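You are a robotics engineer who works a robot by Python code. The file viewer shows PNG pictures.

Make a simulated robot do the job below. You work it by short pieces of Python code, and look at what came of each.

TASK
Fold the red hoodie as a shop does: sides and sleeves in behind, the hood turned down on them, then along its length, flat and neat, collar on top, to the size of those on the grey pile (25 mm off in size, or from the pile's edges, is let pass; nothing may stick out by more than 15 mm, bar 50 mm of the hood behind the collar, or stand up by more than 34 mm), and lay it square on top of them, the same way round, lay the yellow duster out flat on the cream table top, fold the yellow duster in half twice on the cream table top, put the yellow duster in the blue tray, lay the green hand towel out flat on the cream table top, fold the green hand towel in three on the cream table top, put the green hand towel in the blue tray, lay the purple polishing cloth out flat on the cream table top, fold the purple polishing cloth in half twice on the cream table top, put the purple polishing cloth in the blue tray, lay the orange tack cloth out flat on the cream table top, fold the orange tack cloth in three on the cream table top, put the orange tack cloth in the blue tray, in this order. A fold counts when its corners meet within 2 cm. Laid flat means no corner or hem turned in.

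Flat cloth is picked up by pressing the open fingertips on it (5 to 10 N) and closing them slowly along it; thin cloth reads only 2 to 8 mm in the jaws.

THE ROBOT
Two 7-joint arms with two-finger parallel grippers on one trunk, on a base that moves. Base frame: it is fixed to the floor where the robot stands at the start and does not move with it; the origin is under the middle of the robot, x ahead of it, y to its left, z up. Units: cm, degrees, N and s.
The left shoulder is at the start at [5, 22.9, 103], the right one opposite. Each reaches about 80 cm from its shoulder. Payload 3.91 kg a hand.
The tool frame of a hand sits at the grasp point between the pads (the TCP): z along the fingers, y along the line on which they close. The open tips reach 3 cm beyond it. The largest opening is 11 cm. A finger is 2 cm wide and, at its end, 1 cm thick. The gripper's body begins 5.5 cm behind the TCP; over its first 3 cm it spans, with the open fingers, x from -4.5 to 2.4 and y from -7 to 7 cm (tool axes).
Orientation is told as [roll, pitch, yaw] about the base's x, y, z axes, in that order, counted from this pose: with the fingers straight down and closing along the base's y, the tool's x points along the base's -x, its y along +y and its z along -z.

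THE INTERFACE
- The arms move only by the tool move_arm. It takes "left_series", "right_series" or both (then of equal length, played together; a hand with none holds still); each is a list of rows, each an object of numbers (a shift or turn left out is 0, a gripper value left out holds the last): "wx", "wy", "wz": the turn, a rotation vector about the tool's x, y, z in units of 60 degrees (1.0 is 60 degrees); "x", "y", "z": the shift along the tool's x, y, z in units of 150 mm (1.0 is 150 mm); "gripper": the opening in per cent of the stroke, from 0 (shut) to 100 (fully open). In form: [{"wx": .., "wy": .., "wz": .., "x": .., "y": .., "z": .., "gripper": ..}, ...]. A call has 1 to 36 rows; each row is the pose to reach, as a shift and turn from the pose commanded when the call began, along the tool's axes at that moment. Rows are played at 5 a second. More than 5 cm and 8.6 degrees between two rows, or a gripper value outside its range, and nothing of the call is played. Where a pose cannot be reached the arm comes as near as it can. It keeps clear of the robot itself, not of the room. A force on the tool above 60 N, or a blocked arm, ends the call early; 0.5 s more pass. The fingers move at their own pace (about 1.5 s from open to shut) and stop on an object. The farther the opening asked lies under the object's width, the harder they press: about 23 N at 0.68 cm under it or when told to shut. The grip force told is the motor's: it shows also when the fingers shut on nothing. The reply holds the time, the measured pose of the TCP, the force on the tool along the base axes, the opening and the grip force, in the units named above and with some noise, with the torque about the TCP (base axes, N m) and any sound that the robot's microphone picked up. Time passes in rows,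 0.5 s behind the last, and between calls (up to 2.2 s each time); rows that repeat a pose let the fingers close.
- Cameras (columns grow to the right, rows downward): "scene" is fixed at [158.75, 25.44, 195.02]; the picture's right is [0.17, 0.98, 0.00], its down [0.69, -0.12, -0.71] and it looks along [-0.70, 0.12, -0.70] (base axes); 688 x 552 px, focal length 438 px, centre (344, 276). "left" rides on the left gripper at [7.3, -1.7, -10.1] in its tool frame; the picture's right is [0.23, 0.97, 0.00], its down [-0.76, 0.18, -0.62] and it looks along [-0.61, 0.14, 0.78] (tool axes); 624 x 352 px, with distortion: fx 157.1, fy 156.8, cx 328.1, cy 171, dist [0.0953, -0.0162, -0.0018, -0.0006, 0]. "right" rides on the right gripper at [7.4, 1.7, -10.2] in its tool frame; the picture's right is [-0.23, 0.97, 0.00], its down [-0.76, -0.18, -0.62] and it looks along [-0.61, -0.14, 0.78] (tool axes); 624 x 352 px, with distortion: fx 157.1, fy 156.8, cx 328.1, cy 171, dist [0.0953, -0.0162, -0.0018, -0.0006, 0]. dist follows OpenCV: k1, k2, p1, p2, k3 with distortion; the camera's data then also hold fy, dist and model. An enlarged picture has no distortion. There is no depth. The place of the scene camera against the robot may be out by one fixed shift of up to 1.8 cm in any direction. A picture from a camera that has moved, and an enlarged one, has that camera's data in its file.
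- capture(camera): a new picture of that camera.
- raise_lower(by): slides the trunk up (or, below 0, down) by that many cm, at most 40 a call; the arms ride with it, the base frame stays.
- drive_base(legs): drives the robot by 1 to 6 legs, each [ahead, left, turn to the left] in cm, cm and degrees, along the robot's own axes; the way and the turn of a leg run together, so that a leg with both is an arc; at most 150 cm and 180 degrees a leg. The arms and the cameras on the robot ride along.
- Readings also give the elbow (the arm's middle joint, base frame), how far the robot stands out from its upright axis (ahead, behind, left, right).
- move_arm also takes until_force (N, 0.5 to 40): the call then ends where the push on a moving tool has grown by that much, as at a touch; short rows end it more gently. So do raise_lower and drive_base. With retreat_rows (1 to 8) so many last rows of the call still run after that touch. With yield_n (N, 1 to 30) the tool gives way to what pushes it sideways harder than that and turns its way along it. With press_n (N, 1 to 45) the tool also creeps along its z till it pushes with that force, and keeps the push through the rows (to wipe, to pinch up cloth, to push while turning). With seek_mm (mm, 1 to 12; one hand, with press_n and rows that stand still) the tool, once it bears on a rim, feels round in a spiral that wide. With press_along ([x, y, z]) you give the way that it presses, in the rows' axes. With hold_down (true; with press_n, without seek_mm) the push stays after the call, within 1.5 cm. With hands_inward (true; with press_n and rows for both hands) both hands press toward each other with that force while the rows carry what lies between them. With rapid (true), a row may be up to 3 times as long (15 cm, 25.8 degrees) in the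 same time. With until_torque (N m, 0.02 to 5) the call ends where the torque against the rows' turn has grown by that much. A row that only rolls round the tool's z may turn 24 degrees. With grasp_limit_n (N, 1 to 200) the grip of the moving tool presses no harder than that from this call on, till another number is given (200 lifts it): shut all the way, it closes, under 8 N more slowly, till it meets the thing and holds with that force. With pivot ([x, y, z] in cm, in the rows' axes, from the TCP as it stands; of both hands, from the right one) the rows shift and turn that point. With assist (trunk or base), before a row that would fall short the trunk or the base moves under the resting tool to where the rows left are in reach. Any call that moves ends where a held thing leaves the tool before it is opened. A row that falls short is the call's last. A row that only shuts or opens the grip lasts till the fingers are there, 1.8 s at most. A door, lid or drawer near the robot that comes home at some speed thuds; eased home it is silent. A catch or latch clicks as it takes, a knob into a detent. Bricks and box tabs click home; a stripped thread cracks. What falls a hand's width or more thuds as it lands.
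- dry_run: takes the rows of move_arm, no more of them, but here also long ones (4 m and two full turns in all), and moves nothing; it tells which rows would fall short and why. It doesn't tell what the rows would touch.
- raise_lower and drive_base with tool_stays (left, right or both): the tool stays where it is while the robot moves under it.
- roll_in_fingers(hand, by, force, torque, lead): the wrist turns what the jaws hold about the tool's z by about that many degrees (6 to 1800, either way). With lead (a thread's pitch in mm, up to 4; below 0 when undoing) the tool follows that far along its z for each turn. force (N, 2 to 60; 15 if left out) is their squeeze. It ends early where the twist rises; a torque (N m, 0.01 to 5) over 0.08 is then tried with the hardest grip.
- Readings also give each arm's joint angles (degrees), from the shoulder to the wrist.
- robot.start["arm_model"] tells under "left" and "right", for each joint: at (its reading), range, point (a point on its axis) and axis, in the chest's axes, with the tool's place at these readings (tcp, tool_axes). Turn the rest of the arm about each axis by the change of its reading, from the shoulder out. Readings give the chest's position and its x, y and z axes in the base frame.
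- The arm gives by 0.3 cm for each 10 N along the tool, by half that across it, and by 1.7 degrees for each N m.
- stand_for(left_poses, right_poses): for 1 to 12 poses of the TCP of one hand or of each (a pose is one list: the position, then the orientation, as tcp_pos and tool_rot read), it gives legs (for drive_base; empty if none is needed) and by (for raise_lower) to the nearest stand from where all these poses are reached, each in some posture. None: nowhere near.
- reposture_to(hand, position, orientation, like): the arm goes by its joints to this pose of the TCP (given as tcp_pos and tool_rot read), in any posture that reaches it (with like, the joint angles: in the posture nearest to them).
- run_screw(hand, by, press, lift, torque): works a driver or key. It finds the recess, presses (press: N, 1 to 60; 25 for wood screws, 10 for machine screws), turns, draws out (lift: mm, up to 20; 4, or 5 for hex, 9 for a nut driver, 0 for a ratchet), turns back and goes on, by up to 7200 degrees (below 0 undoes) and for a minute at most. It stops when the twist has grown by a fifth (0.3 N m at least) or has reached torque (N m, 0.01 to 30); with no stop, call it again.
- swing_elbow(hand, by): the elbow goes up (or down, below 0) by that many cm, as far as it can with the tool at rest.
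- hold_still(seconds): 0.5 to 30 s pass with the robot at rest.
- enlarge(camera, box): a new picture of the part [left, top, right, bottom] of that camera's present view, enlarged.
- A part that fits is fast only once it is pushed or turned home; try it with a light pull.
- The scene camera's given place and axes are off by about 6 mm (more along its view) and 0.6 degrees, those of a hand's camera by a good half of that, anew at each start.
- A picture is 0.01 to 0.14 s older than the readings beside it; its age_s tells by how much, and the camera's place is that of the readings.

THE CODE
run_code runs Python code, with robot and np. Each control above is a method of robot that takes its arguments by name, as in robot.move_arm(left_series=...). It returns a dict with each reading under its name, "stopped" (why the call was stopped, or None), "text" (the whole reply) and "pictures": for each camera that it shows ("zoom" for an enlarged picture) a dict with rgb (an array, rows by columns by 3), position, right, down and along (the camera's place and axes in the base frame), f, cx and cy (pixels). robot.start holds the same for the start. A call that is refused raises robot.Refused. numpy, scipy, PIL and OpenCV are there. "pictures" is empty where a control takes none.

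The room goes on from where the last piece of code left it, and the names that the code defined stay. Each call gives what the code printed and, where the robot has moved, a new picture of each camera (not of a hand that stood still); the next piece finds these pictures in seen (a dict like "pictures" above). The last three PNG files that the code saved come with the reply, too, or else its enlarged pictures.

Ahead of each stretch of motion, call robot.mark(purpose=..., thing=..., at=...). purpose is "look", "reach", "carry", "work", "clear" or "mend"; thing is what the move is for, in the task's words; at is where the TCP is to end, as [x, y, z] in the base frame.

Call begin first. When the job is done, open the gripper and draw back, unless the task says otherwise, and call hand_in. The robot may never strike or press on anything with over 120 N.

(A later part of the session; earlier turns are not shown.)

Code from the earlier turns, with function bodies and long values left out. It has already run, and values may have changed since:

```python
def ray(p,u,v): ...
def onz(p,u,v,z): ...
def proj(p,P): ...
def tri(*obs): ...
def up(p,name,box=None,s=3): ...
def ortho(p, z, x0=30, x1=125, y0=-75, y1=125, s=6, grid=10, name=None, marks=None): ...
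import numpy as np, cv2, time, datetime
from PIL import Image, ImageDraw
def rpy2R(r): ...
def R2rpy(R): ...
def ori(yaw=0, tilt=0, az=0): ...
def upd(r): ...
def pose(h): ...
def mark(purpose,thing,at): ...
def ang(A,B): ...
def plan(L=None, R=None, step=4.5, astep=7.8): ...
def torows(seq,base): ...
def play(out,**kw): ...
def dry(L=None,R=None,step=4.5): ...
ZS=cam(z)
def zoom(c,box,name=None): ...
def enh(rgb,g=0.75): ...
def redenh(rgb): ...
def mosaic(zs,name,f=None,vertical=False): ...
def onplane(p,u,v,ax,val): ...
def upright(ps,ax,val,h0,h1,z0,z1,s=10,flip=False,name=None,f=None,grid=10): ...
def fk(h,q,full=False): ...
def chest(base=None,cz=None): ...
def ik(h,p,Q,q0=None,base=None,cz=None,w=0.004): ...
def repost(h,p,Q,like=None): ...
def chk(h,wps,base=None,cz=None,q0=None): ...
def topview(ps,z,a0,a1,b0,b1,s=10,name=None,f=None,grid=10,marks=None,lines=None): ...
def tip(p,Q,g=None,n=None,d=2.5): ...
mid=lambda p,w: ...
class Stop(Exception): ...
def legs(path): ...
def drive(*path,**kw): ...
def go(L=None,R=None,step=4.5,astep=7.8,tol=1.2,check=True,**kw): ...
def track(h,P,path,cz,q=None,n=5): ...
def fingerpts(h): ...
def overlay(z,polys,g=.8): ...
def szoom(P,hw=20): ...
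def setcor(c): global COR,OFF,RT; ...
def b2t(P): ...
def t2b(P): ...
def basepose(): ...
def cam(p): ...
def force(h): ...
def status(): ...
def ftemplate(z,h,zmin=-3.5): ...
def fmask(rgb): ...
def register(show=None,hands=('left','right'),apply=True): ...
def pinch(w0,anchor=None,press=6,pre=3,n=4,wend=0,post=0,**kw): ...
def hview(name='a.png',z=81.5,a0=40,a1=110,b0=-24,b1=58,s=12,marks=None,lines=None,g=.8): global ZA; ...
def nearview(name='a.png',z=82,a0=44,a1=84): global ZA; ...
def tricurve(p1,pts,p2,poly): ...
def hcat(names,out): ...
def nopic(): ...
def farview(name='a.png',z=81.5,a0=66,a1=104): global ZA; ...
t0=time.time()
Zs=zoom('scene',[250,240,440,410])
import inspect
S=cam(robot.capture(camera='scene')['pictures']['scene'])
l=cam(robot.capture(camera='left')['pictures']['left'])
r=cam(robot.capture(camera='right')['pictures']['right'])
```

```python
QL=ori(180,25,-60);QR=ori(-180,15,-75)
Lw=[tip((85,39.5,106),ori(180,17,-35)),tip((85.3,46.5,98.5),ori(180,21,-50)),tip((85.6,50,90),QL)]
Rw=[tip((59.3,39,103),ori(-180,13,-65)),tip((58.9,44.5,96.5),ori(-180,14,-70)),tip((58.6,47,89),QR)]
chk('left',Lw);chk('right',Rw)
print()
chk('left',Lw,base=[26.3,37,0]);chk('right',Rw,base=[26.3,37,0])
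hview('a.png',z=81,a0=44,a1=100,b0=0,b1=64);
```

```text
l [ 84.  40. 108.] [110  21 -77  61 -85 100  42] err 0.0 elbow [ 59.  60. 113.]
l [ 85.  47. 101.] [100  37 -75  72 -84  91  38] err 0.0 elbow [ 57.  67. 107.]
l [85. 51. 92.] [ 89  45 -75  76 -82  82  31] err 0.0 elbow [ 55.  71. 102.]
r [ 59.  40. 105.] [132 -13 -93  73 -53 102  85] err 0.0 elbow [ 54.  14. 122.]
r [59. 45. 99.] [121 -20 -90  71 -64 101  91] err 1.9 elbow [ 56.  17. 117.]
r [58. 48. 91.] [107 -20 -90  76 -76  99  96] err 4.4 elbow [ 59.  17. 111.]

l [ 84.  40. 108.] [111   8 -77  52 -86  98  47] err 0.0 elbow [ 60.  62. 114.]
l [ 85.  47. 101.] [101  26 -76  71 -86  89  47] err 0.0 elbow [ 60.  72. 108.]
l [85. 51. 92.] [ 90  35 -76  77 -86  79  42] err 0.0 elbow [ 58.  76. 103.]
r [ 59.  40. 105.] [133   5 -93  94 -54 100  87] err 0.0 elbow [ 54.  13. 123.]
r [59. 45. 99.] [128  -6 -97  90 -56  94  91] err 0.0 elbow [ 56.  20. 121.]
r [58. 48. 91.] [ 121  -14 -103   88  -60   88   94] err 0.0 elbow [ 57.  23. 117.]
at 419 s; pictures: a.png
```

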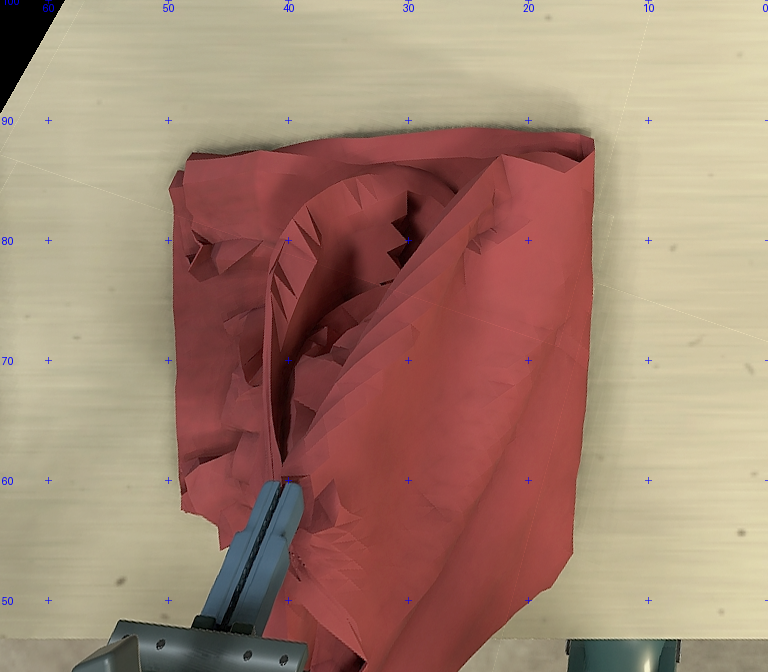

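```python
mark('work','red hoodie: fold along its length',[58.6,47,91])
drive([26.3,35.5,0])
status()
Lw=[tip((85.3,45,100.5),ori(180,21,-50))]
Rw=[tip((58.9,44.5,97.5),ori(-180,14,-70))]
go(L=Lw,R=Rw,step=3.5)
status()
z=zoom('scene',[270,210,470,390],'b.png')
hview('a.png',z=81,a0=44,a1=100,b0=0,b1=64);
```

```text
L tip [ 84.2  37.9 109.6] z [ 0.24 -0.11 -0.97] y [-0.01 -0.99  0.11] w 0.26 F [-0.7  0.4 -0.7] q [116, 2, -78, 41, -86, 103, 43]
R tip [ 59.7  39.  106.4] z [ 0.1  -0.18 -0.98] y [-0.   -0.98  0.18] w 0.84 F [ 0.8 -0.3 -0.5] q [135, 2, -91, 86, -53, 104, 83]
base [26.1 35.9  0.3] chest 102.37 t 420.5 | 10:40
L tip [ 85.4  44.9 100.3] z [ 0.23 -0.27 -0.93] y [-0.04 -0.96  0.27] w 0.26 F [-0.8  0.6  0. ] q [102, 24, -76, 67, -85, 91, 45]
R tip [59.  44.5 97.5] z [ 0.09 -0.23 -0.97] y [-0.01 -0.97  0.23] w 0.84 F [ 0.9 -0.8 -0.4] q [128, -9, -96, 85, -56, 96, 89]
base [26.1 36.   0.2] chest 102.37 t 422.6 | 10:40
at 425 s; pictures: scene, right, left, b.png, a.png
```

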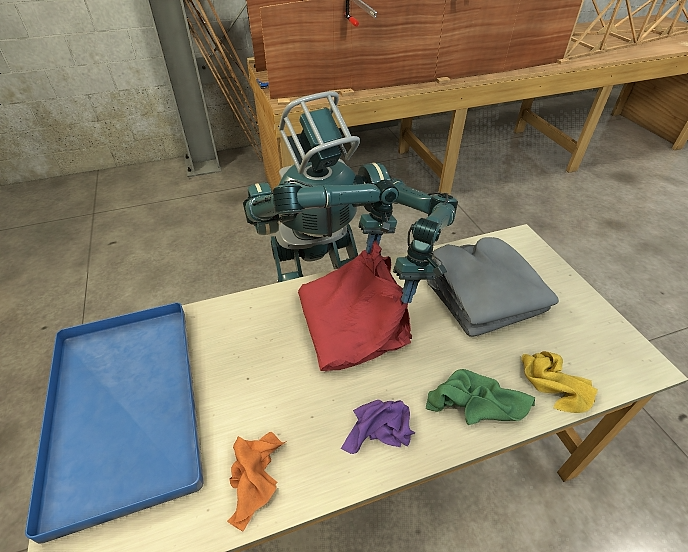

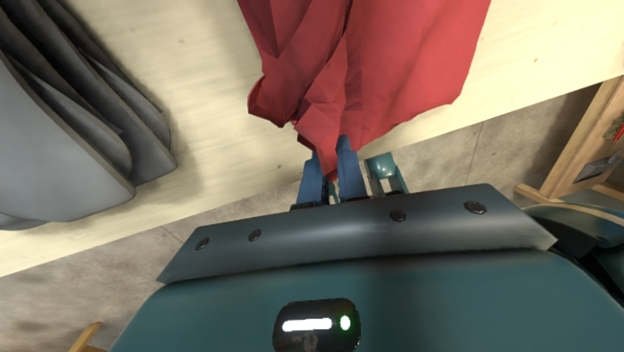

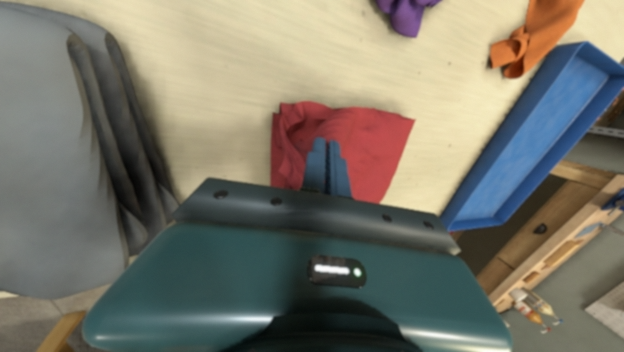

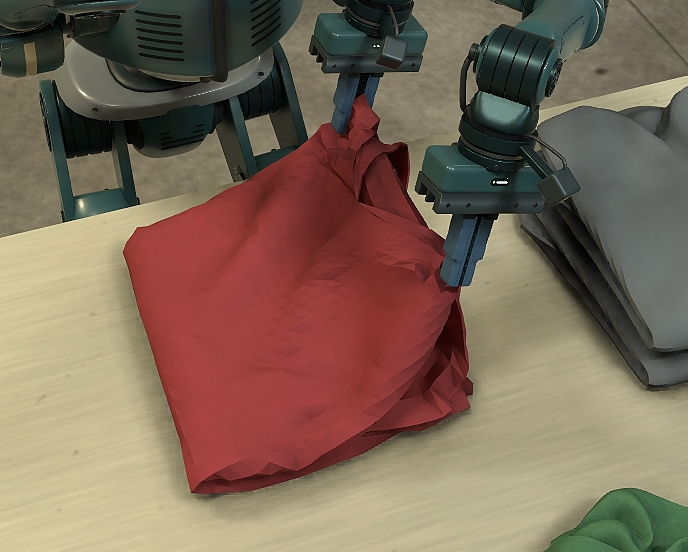

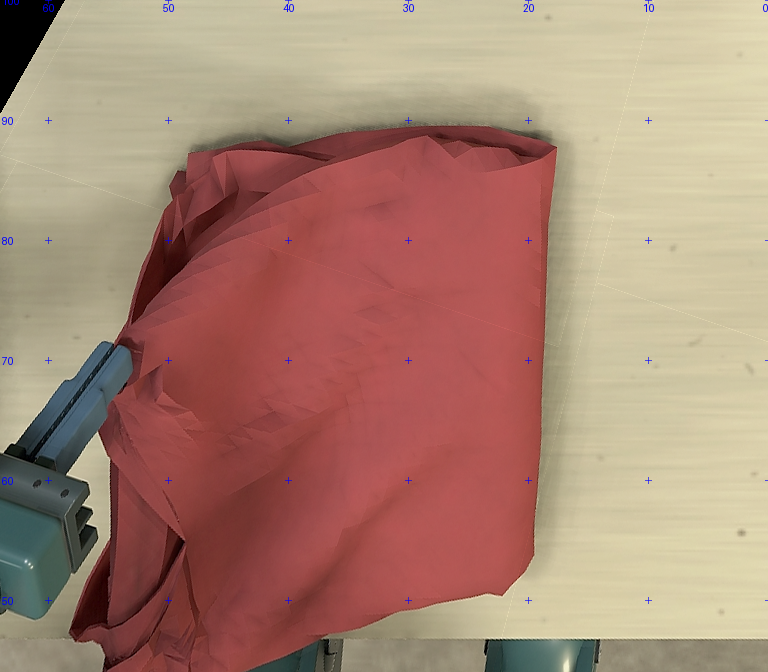

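```python
Lw=[tip((85.7,48.5,95),ori(180,24,-57)),tip((86,50,89.5),ori(180,27,-62))]
Rw=[tip((58.7,47,93),ori(-180,15,-73)),tip((58.4,48,88),ori(-180,16,-76))]
go(L=Lw,R=Rw,step=3)
status()
z=zoom('scene',[285,225,455,385],'b.png')
hview('a.png',z=86,a0=44,a1=100,b0=0,b1=64);
```

```text
L tip [86.1 50.1 89.6] z [ 0.21 -0.4  -0.89] y [-0.05 -0.91  0.4 ] w 0.25 F [-1.5  0.9  0.7] q [88, 36, -74, 75, -84, 79, 38]
R tip [58.4 48.2 88. ] z [ 0.06 -0.27 -0.96] y [-0.01 -0.96  0.27] w 0.84 F [ 1.1 -0.3 -0.6] q [120, -20, -104, 80, -60, 89, 93]
base [26.1 36.   0.3] chest 102.37 t 425.9 | 10:41
at 426 s; pictures: scene, right, left, b.png, a.png
```

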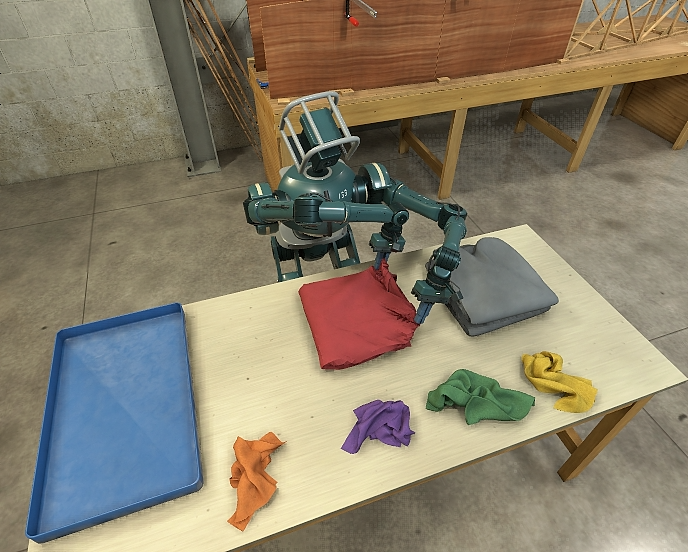

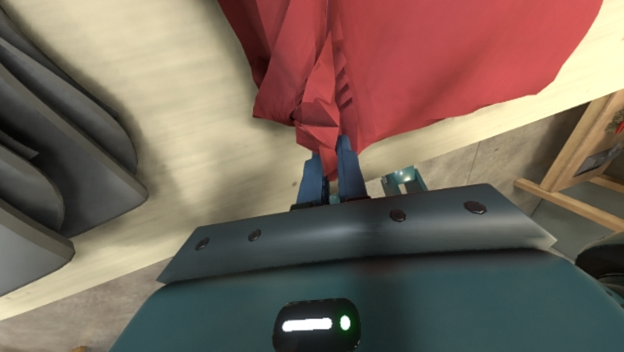

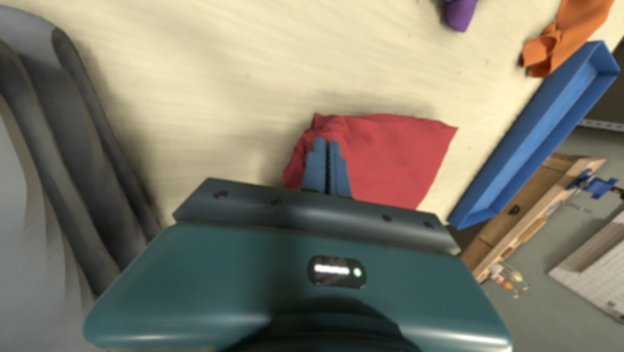

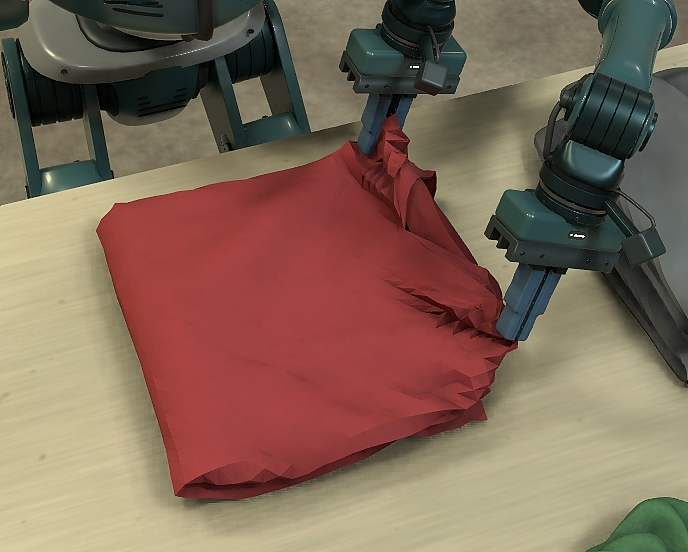

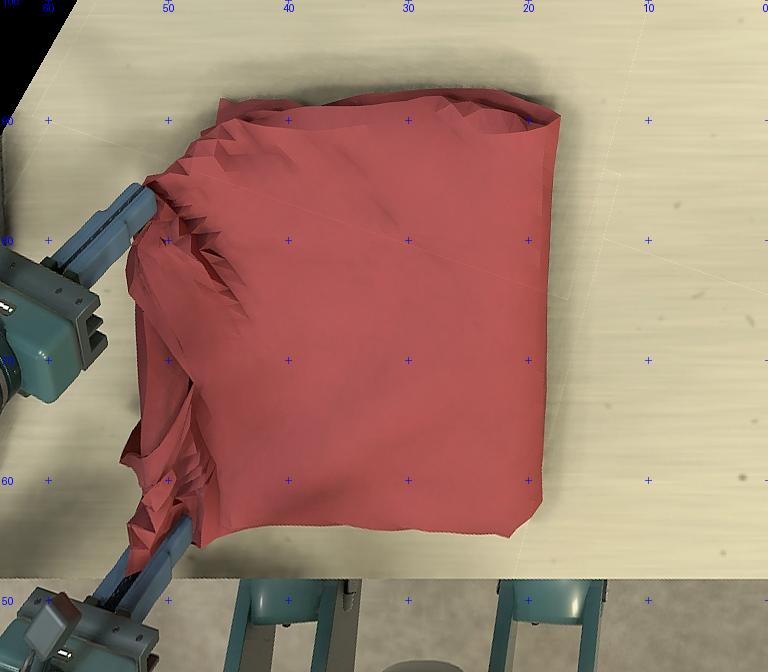

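```python
z1=szoom(pose('right')[0]+[3,0,-3],22);z2=szoom(pose('left')[0]+[-3,-2,-4],26)
Image.fromarray(np.hstack([enh(z1['rgb'],.7),enh(z2['rgb'],.7)])).save('a.png')
z3=zoom('right',[210,0,450,200]);z4=zoom('left',[240,70,440,230])
Image.fromarray(np.hstack([enh(z3['rgb'],.8),enh(z4['rgb'],.8)]) if z3['rgb'].shape[0]==z4['rgb'].shape[0] else enh(z3['rgb'],.8)).save('b.png')
Image.fromarray(enh(z4['rgb'],.8)).save('c.png')
```

```text
at 426 s; pictures: a.png, b.png, c.png
```

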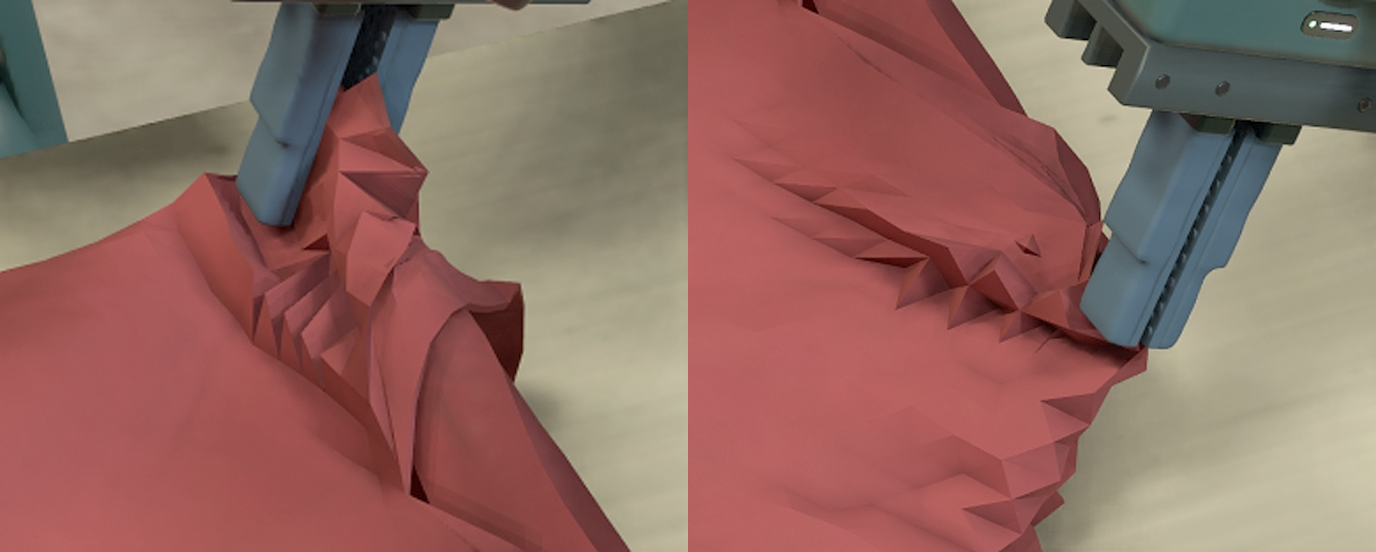

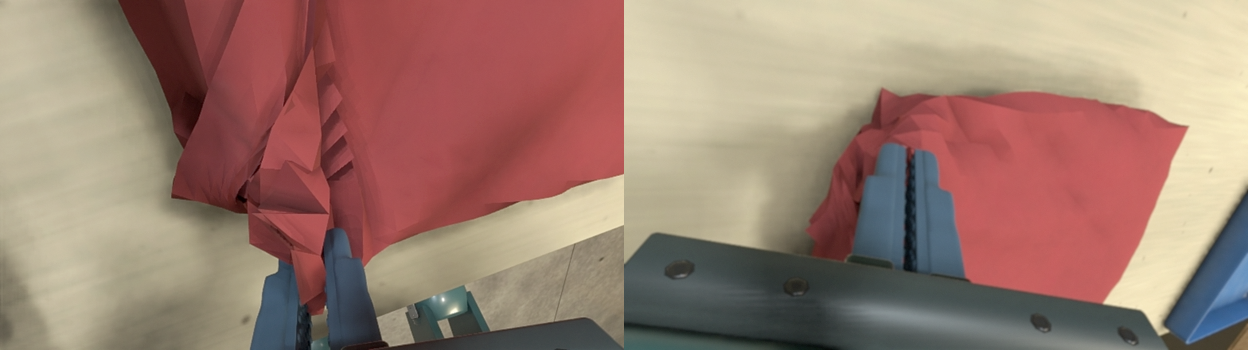

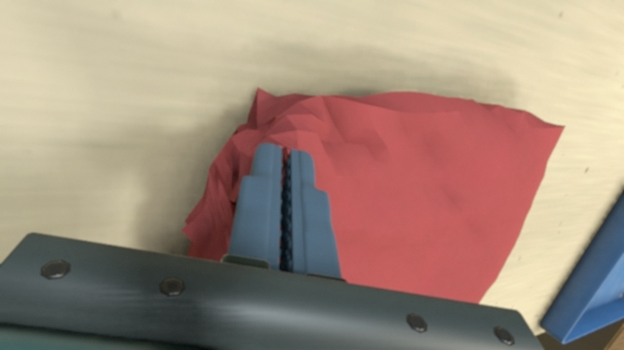

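```python
QL=ori(180,27,-62);QR=ori(-180,16,-76)
mark('clear','red hoodie',[58,50,98])
Lw=[tip((86.2,50.2,87.5),QL,None,1),tip((86.2,51,87.5),QL,3,2),tip((86.2,52,88.5),QL,3,1),tip((86.2,53,94),ori(180,20,-55),3),tip((85,54,101),ori(180,14,-40),3)]
Rw=[tip((58.2,48.3,87),QR,None,1),tip((58.2,49.3,87),QR,3.4,2),tip((58.2,51.2,88),ori(-180,12,-76),3.4,2),tip((57.5,52.2,92),ori(-180,8,-76),3.4),tip((57,49,100),ori(-180,8,-76),3.4)]
go(L=Lw,R=Rw,step=3.5)
status()
z=zoom('scene',[285,225,455,385],'b.png')
hview('a.png',z=86,a0=44,a1=100,b0=0,b1=64);
```

```text
L tip [ 85.   53.9 101. ] z [ 0.19 -0.16 -0.97] y [-0.01 -0.99  0.16] w 2.94 F [ 0.9  0.1 -0.3] q [104, 30, -76, 65, -86, 100, 38]
R tip [ 57.   48.8 100. ] z [ 0.03 -0.13 -0.99] y [-0.   -0.99  0.13] w 3.46 F [ 1.6 -0.4  0.4] q [128, -13, -91, 77, -54, 97, 89]
base [26.1 36.   0.3] chest 102.37 t 429.3 | 10:43
at 429 s; pictures: scene, right, left, b.png, a.png
```

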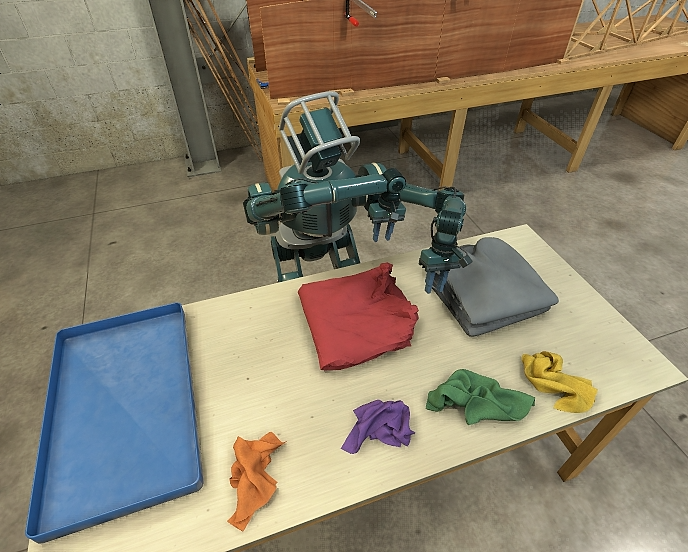

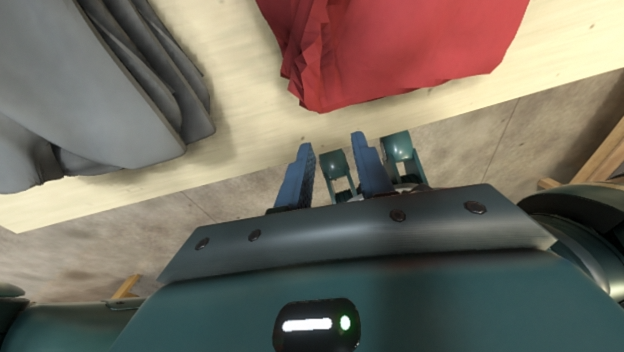

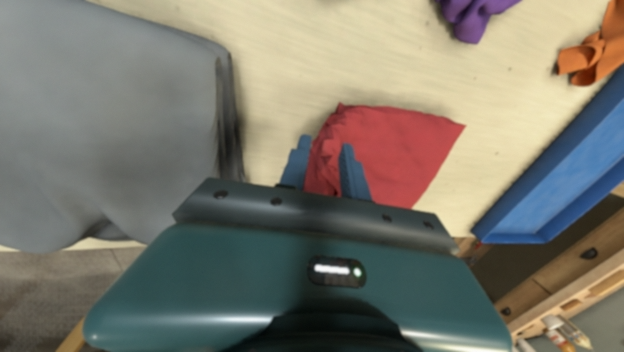

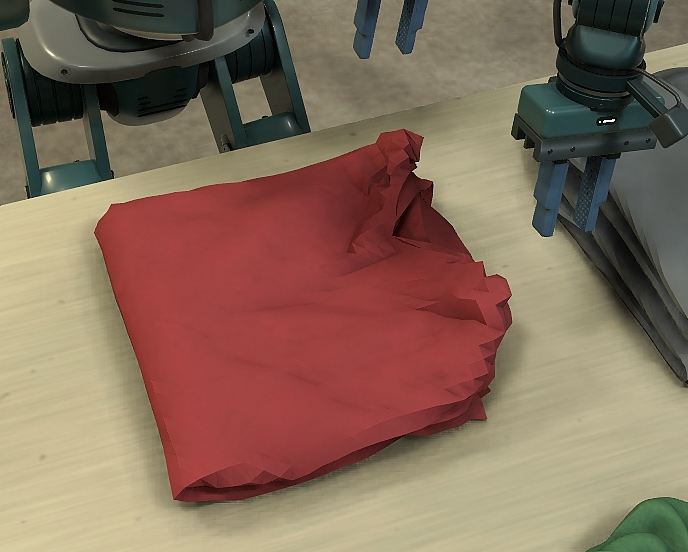

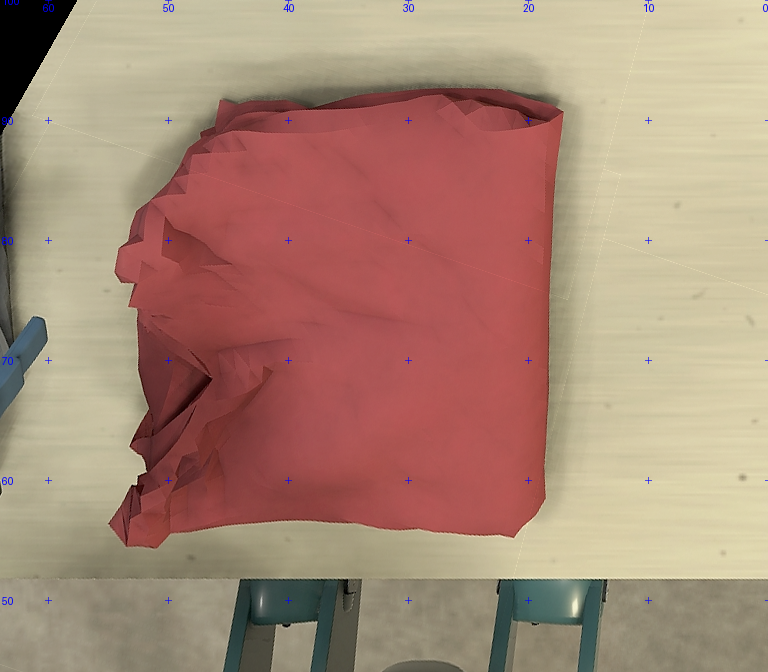

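```python
register()
zs=zoom('scene',[350,250,440,360]);zl=zoom('left',[280,80,480,230]);zr=zoom('right',[230,0,550,130])
Image.fromarray(cv2.resize(enh(zs['rgb'],.7),None,fx=1.7,fy=1.7,interpolation=cv2.INTER_CUBIC)).save('a.png')
Image.fromarray(cv2.resize(enh(zl['rgb'],.9),None,fx=2,fy=2,interpolation=cv2.INTER_CUBIC)).save('b.png')
Image.fromarray(cv2.resize(enh(zr['rgb'],.9),None,fx=2,fy=2,interpolation=cv2.INTER_CUBIC)).save('c.png')
print(zs['rgb'].shape,zl['rgb'].shape,zr['rgb'].shape, zl['position'],zr['position'])
```

```text
left score 0.45 shift [-0.27  0.83]
right score 0.46 shift [-0.45  0.76]
COR [-0.25 -0.63  1.01]
(552, 688, 3) (350, 624, 3) (350, 624, 3) [ 89.43791708  58.41288192 114.19      ] [ 63.67741115  49.76696184 113.17      ]
at 429 s; pictures: a.png, b.png, c.png
```

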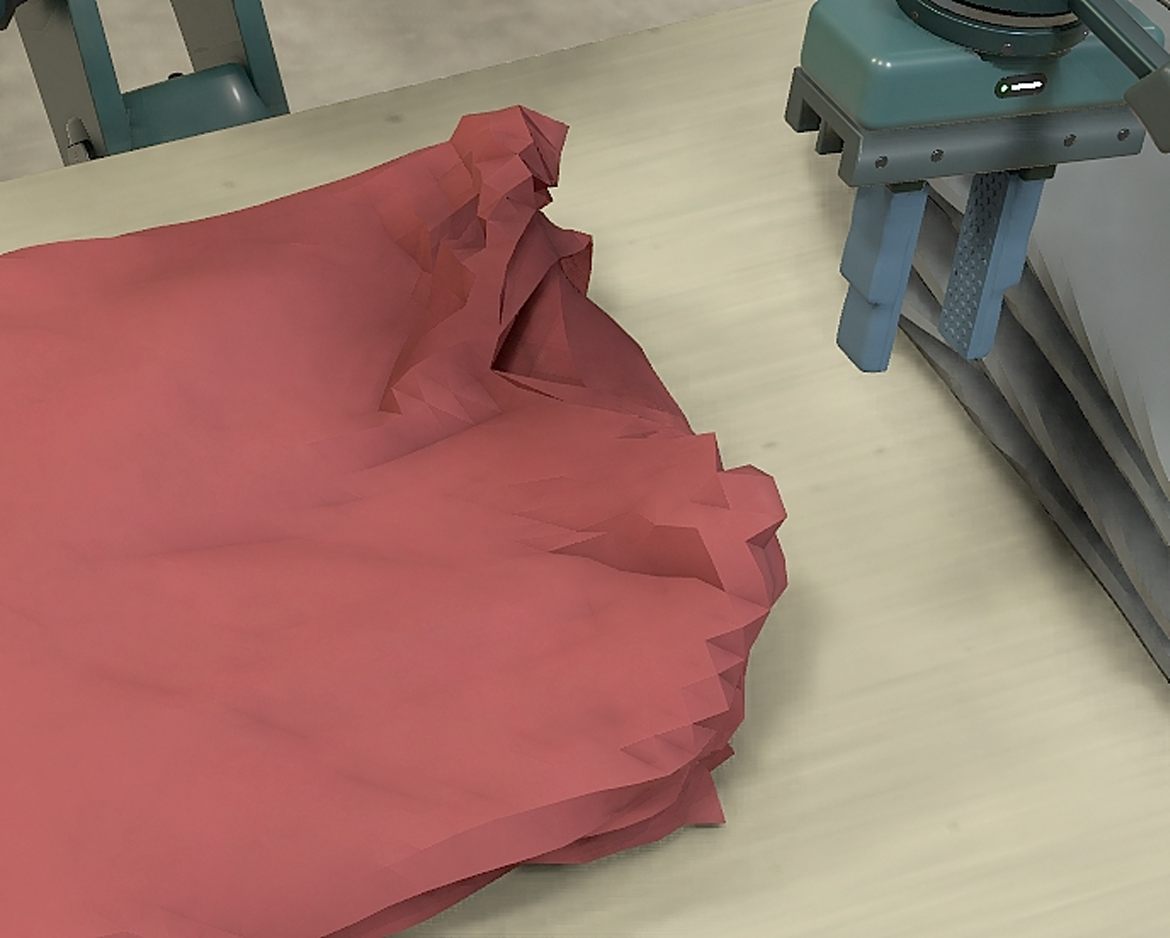

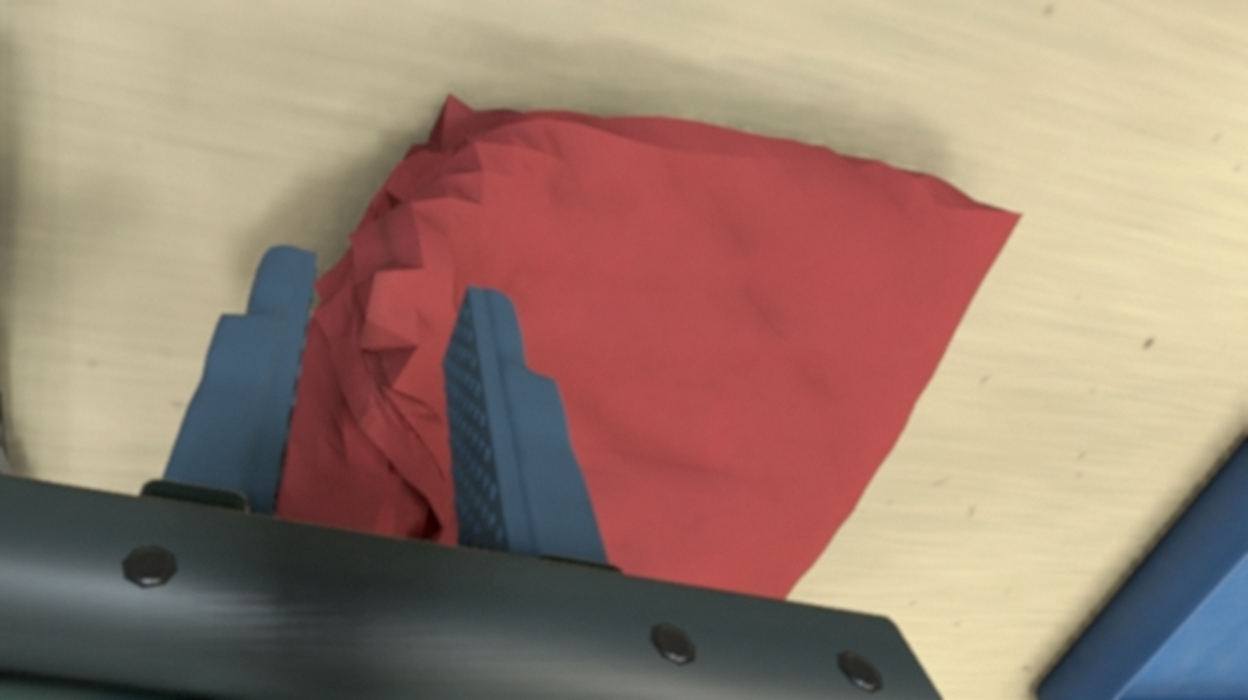

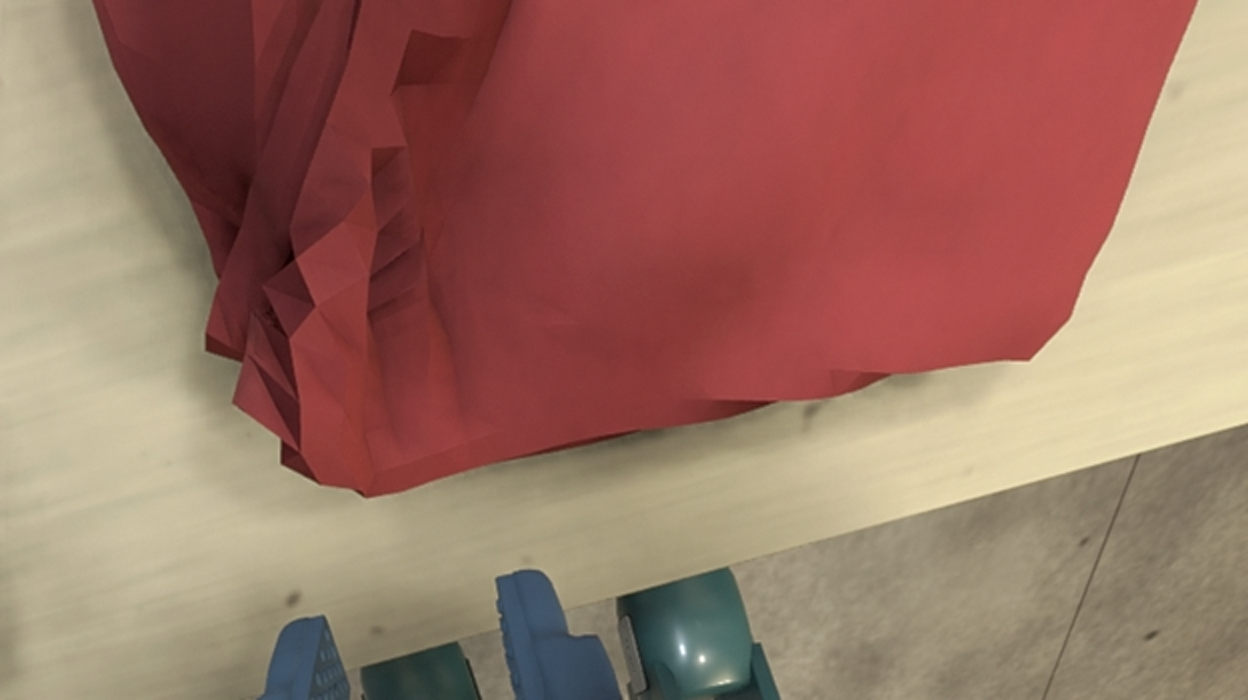

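```python
def T(*o): 
    r=tri(*o); return r
for nm,o in dict(nshoulder=[(zs,568/1.7,125/1.7),(zr,235/2,402/2)],hemn=[(zs,592/1.7,236/1.7),(zr,207/2,350/2)],neck=[(zs,492/1.7,368/1.7),(zl,437/2,530/2)],
   hemf=[(zs,725/1.7,822/1.7),(zl,450/2,95/2)],fsh=[(zs,750/1.7,465/1.7),(zl,362/2,348/2)],fsh2=[(zs,787/1.7,517/1.7),(zl,372/2,272/2)],
   crease=[(zs,380/1.7,410/1.7),(zr,412/2,32/2)],foldf=[(z,174,498),(zl,510,106.5)],foldn=[(z,111,205),(zr,515,180)],foldn2=[(z,95,232),(zr,536,158)],ncorner=[(zs,462/1.7,117/1.7),(zr,367/2,495/2)]).items():
    print(nm,tri(*o))
ZP=zoom('scene',[410,225,570,345])
Image.fromarray(np.hstack([enh(ZS['rgb'],.8),enh(ZP['rgb'],.8)])).save('a.png')
```

```text
nshoulder (array([61.02726328, 52.54126303, 90.86525708]), [0.03, 0.03])
hemn (array([62.16982026, 53.60225221, 85.2182361 ]), [0.02, 0.02])
neck (array([69.11813391, 46.09167757, 86.68554471]), [0.07, 0.07])
hemf (array([87.4612679 , 48.36244978, 79.42253494]), [0.09, 0.09])
fsh (array([79.09880569, 52.24510695, 89.35951279]), [0.01, 0.01])
fsh2 (array([81.92114776, 52.44585638, 89.33902708]), [0.03, 0.03])
crease (array([68.03562889, 43.26503299, 83.85219285]), [1.34, 1.34])
foldf (array([88.12675733, 17.7425859 , 82.13139425]), [0.02, 0.02])
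foldn (array([54.02354653, 21.32727621, 84.82094551]), [0.17, 0.17])
foldn2 (array([55.26076751, 18.95134312, 83.37894197]), [0.6, 0.6])
ncorner (array([56.89566923, 49.54537529, 88.63708877]), [0.14, 0.14])
at 429 s; pictures: a.png
```

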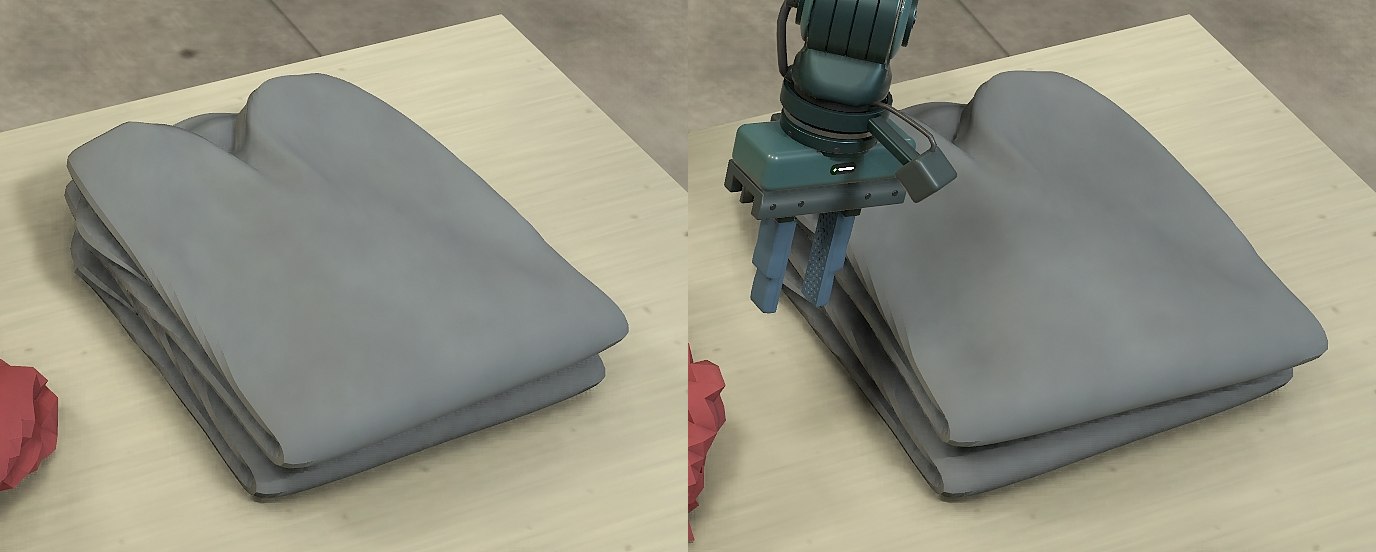

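```python
l=cam(robot.capture(camera='left')['pictures']['left']);r=cam(robot.capture(camera='right')['pictures']['right'])
topview([l,zl],84,74,98,10,104,s=14,name='a.png',grid=2 and 5);
topview([r,zr],85,46,76,10,104,s=14,name='b.png',grid=5);
```

```text
at 429 s; pictures: a.png, b.png
```

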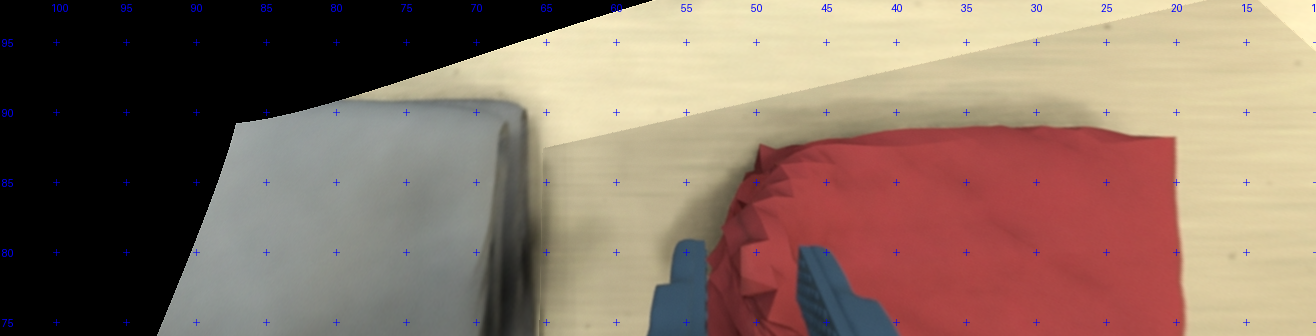

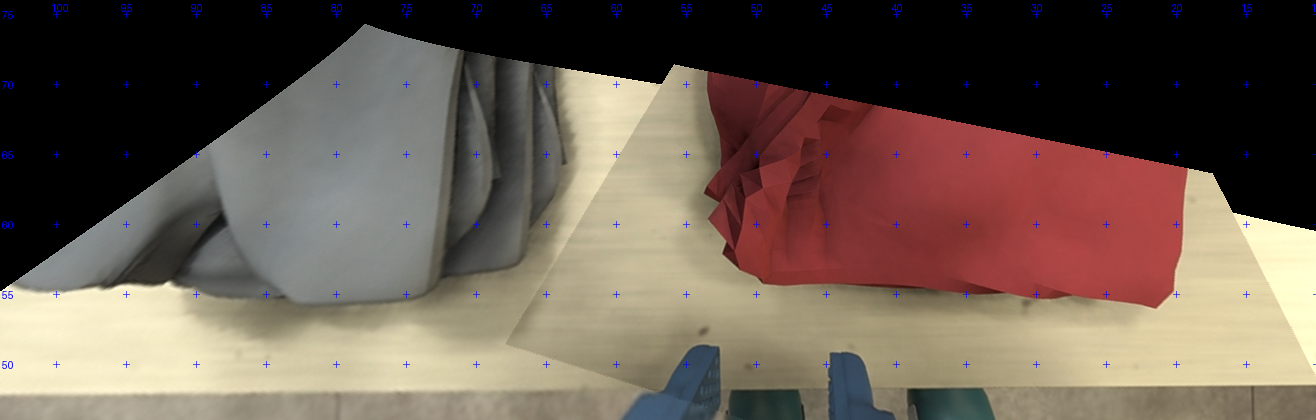

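```python
Lw=[tip((76,78,102),ori(180,8,0),0),tip((64,101,99),ori(180,3,90),0),tip((62.5,103.5,95),ori(180,3,90),0)]
Rw=[tip((59,42,97),ori(-180,3,-76),11),tip((59.8,37,94),ori(-180),11),tip((59.8,37,93),ori(-180),11)]
chk('left',Lw+[tip((62.5,103.5,87),ori(180,3,90)),tip((62.5,96,87),ori(180,0,90))]);chk('right',Rw)
mark('mend','grey pile: square the top garment',[62.5,97,89.5])
go(L=Lw,R=Rw)
status()
ZP=zoom('scene',[410,225,570,345])
l=cam(robot.capture(camera='left')['pictures']['left'])
Image.fromarray(cv2.resize(l['rgb'],None,fx=2,fy=2,interpolation=cv2.INTER_CUBIC)).save('b.png')
Image.fromarray(np.hstack([enh(ZS['rgb'],.8),enh(ZP['rgb'],.8)])).save('a.png')
topview([l],88,46,90,66,115,s=14,name='c.png',grid=5);print(l['position'])
```

```text
l [ 76.  78. 104.] [108  58 -78  76 -90 112  18] err 0.0 elbow [ 48.  85. 108.]
l [ 64. 101. 101.] [ 133   74 -112   58  -95  112  -20] err 0.0 elbow [ 38.  89. 109.]
l [ 62. 103.  97.] [ 131   79 -113   59  -96  108  -23] err 0.0 elbow [ 37.  90. 107.]
l [ 62. 103.  89.] [ 124   84 -117   65  -93   97  -20] err 0.0 elbow [ 35.  90. 104.]
l [62. 96. 90.] [ 126   88 -116   82  -90  100   -7] err 0.0 elbow [ 33.  91. 103.]
r [59. 42. 99.] [124   5 -94  97 -58  89  90] err 0.0 elbow [ 57.  13. 119.]
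r [60. 37. 96.] [120  17 -96 108 -61  84  89] err 0.0 elbow [ 57.   7. 117.]
r [60. 37. 96.] [120  16 -97 109 -62  83  89] err 0.0 elbow [ 58.   7. 117.]
L tip [ 62.5 103.6  95.3] z [-0.    0.05 -1.  ] y [-0.01 -1.   -0.05] w 0.0 F [ 0.3 -0.  -0.7] q [115, 79, -92, 57, -102, 110, -26]
R tip [59.8 37.1 93. ] z [ 0.  0. -1.] y [ 0. -1. -0.] w 10.99 F [ 0.3 -0.   0.4] q [120, 15, -97, 108, -62, 83, 89]
base [25.7 36.7  0.4] chest 102.43 t 432.8 | 10:49
[ 69.73993526 104.54721742 107.68      ]
at 433 s; pictures: scene, right, left, b.png, a.png, c.png
```

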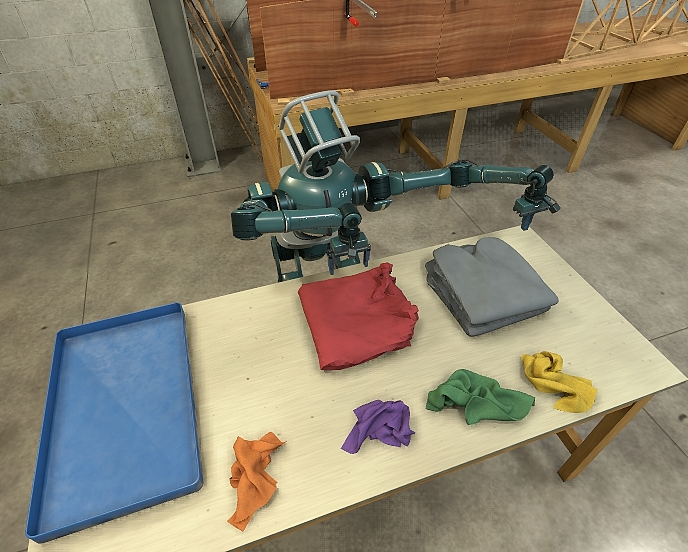

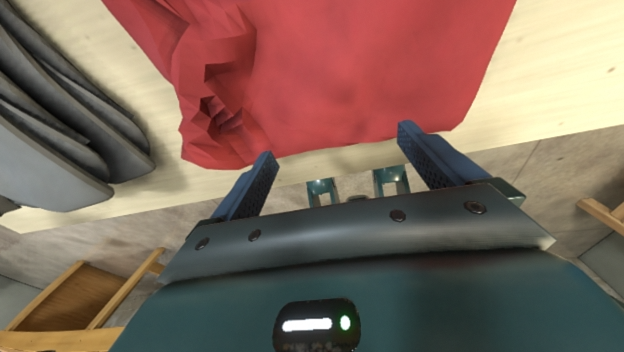

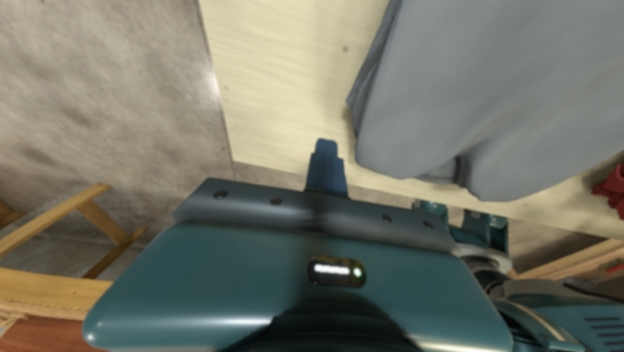

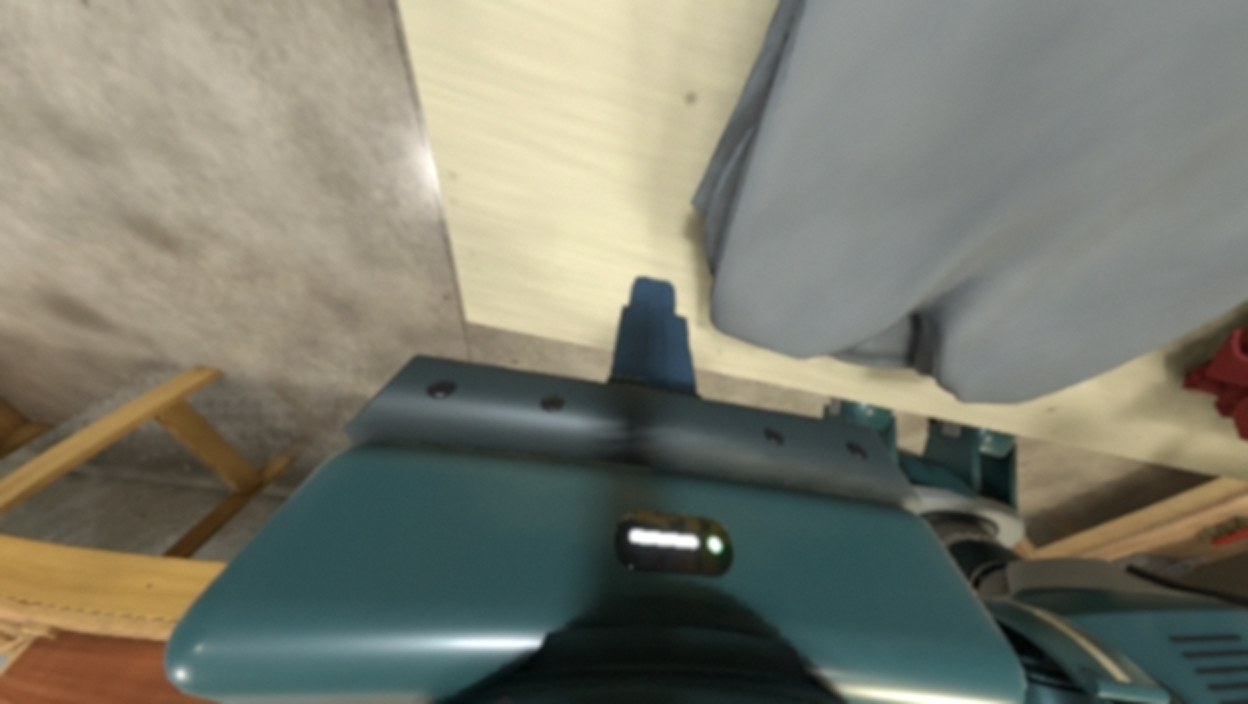

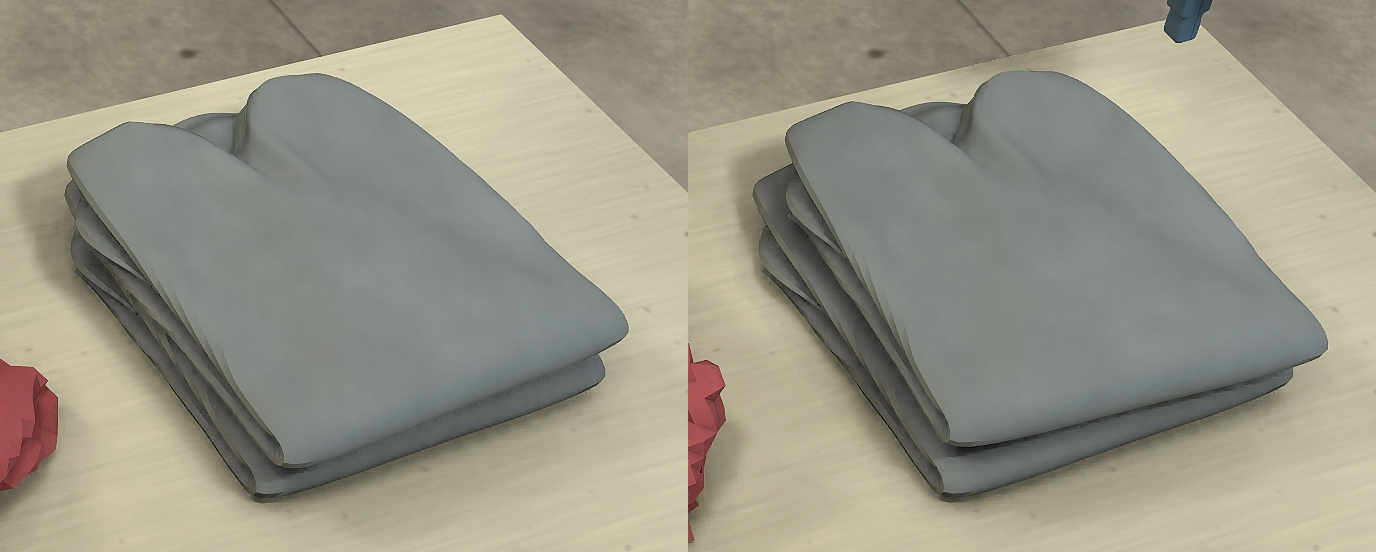

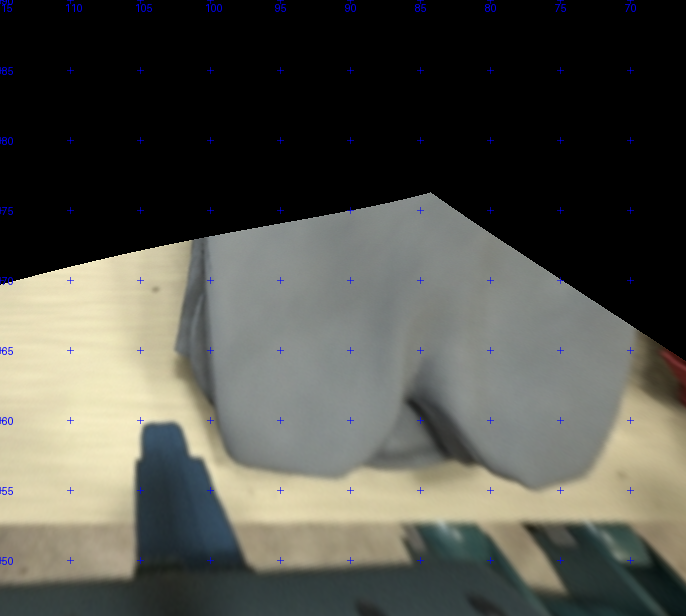

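```python
Q=ori(180,2,90)
go(L=[tip((63,104.6,90),Q,0),tip((63,104.3,86.6),Q,0),tip((63,100,86.6),Q,0,5)])
status()
def pilecmp(name='a.png'):
    global ZP
    ZP=zoom('scene',[410,225,570,345])
    g0=cv2.Canny(cv2.GaussianBlur(cv2.cvtColor(ZS['rgb'],cv2.COLOR_RGB2GRAY),(0,0),1.2),25,60)
    im=cv2.resize(enh(ZP['rgb'],.8),None,fx=1.6,fy=1.6,interpolation=cv2.INTER_CUBIC)
    ys,xs=np.nonzero(g0);im[(ys*1.6+.3).astype(int),(xs*1.6+.3).astype(int)]=(0,255,0)
    Image.fromarray(im).save(name)
pilecmp()
```

```text
L tip [ 63.1 100.1  86.7] z [-0.    0.04 -1.  ] y [ 0.01 -1.   -0.04] w 0.0 F [-1.3  7.4  4.1] q [103, 86, -93, 72, -94, 99, -14]
R tip [59.8 37.1 93.1] z [ 0.  0. -1.] y [ 0. -1. -0.] w 10.99 F [-0.6 -0.1 -0.4] q [120, 15, -97, 108, -62, 83, 89]
base [25.7 36.7  0.4] chest 102.43 t 434.8 | 10:49
at 435 s; pictures: scene, left, a.png
```

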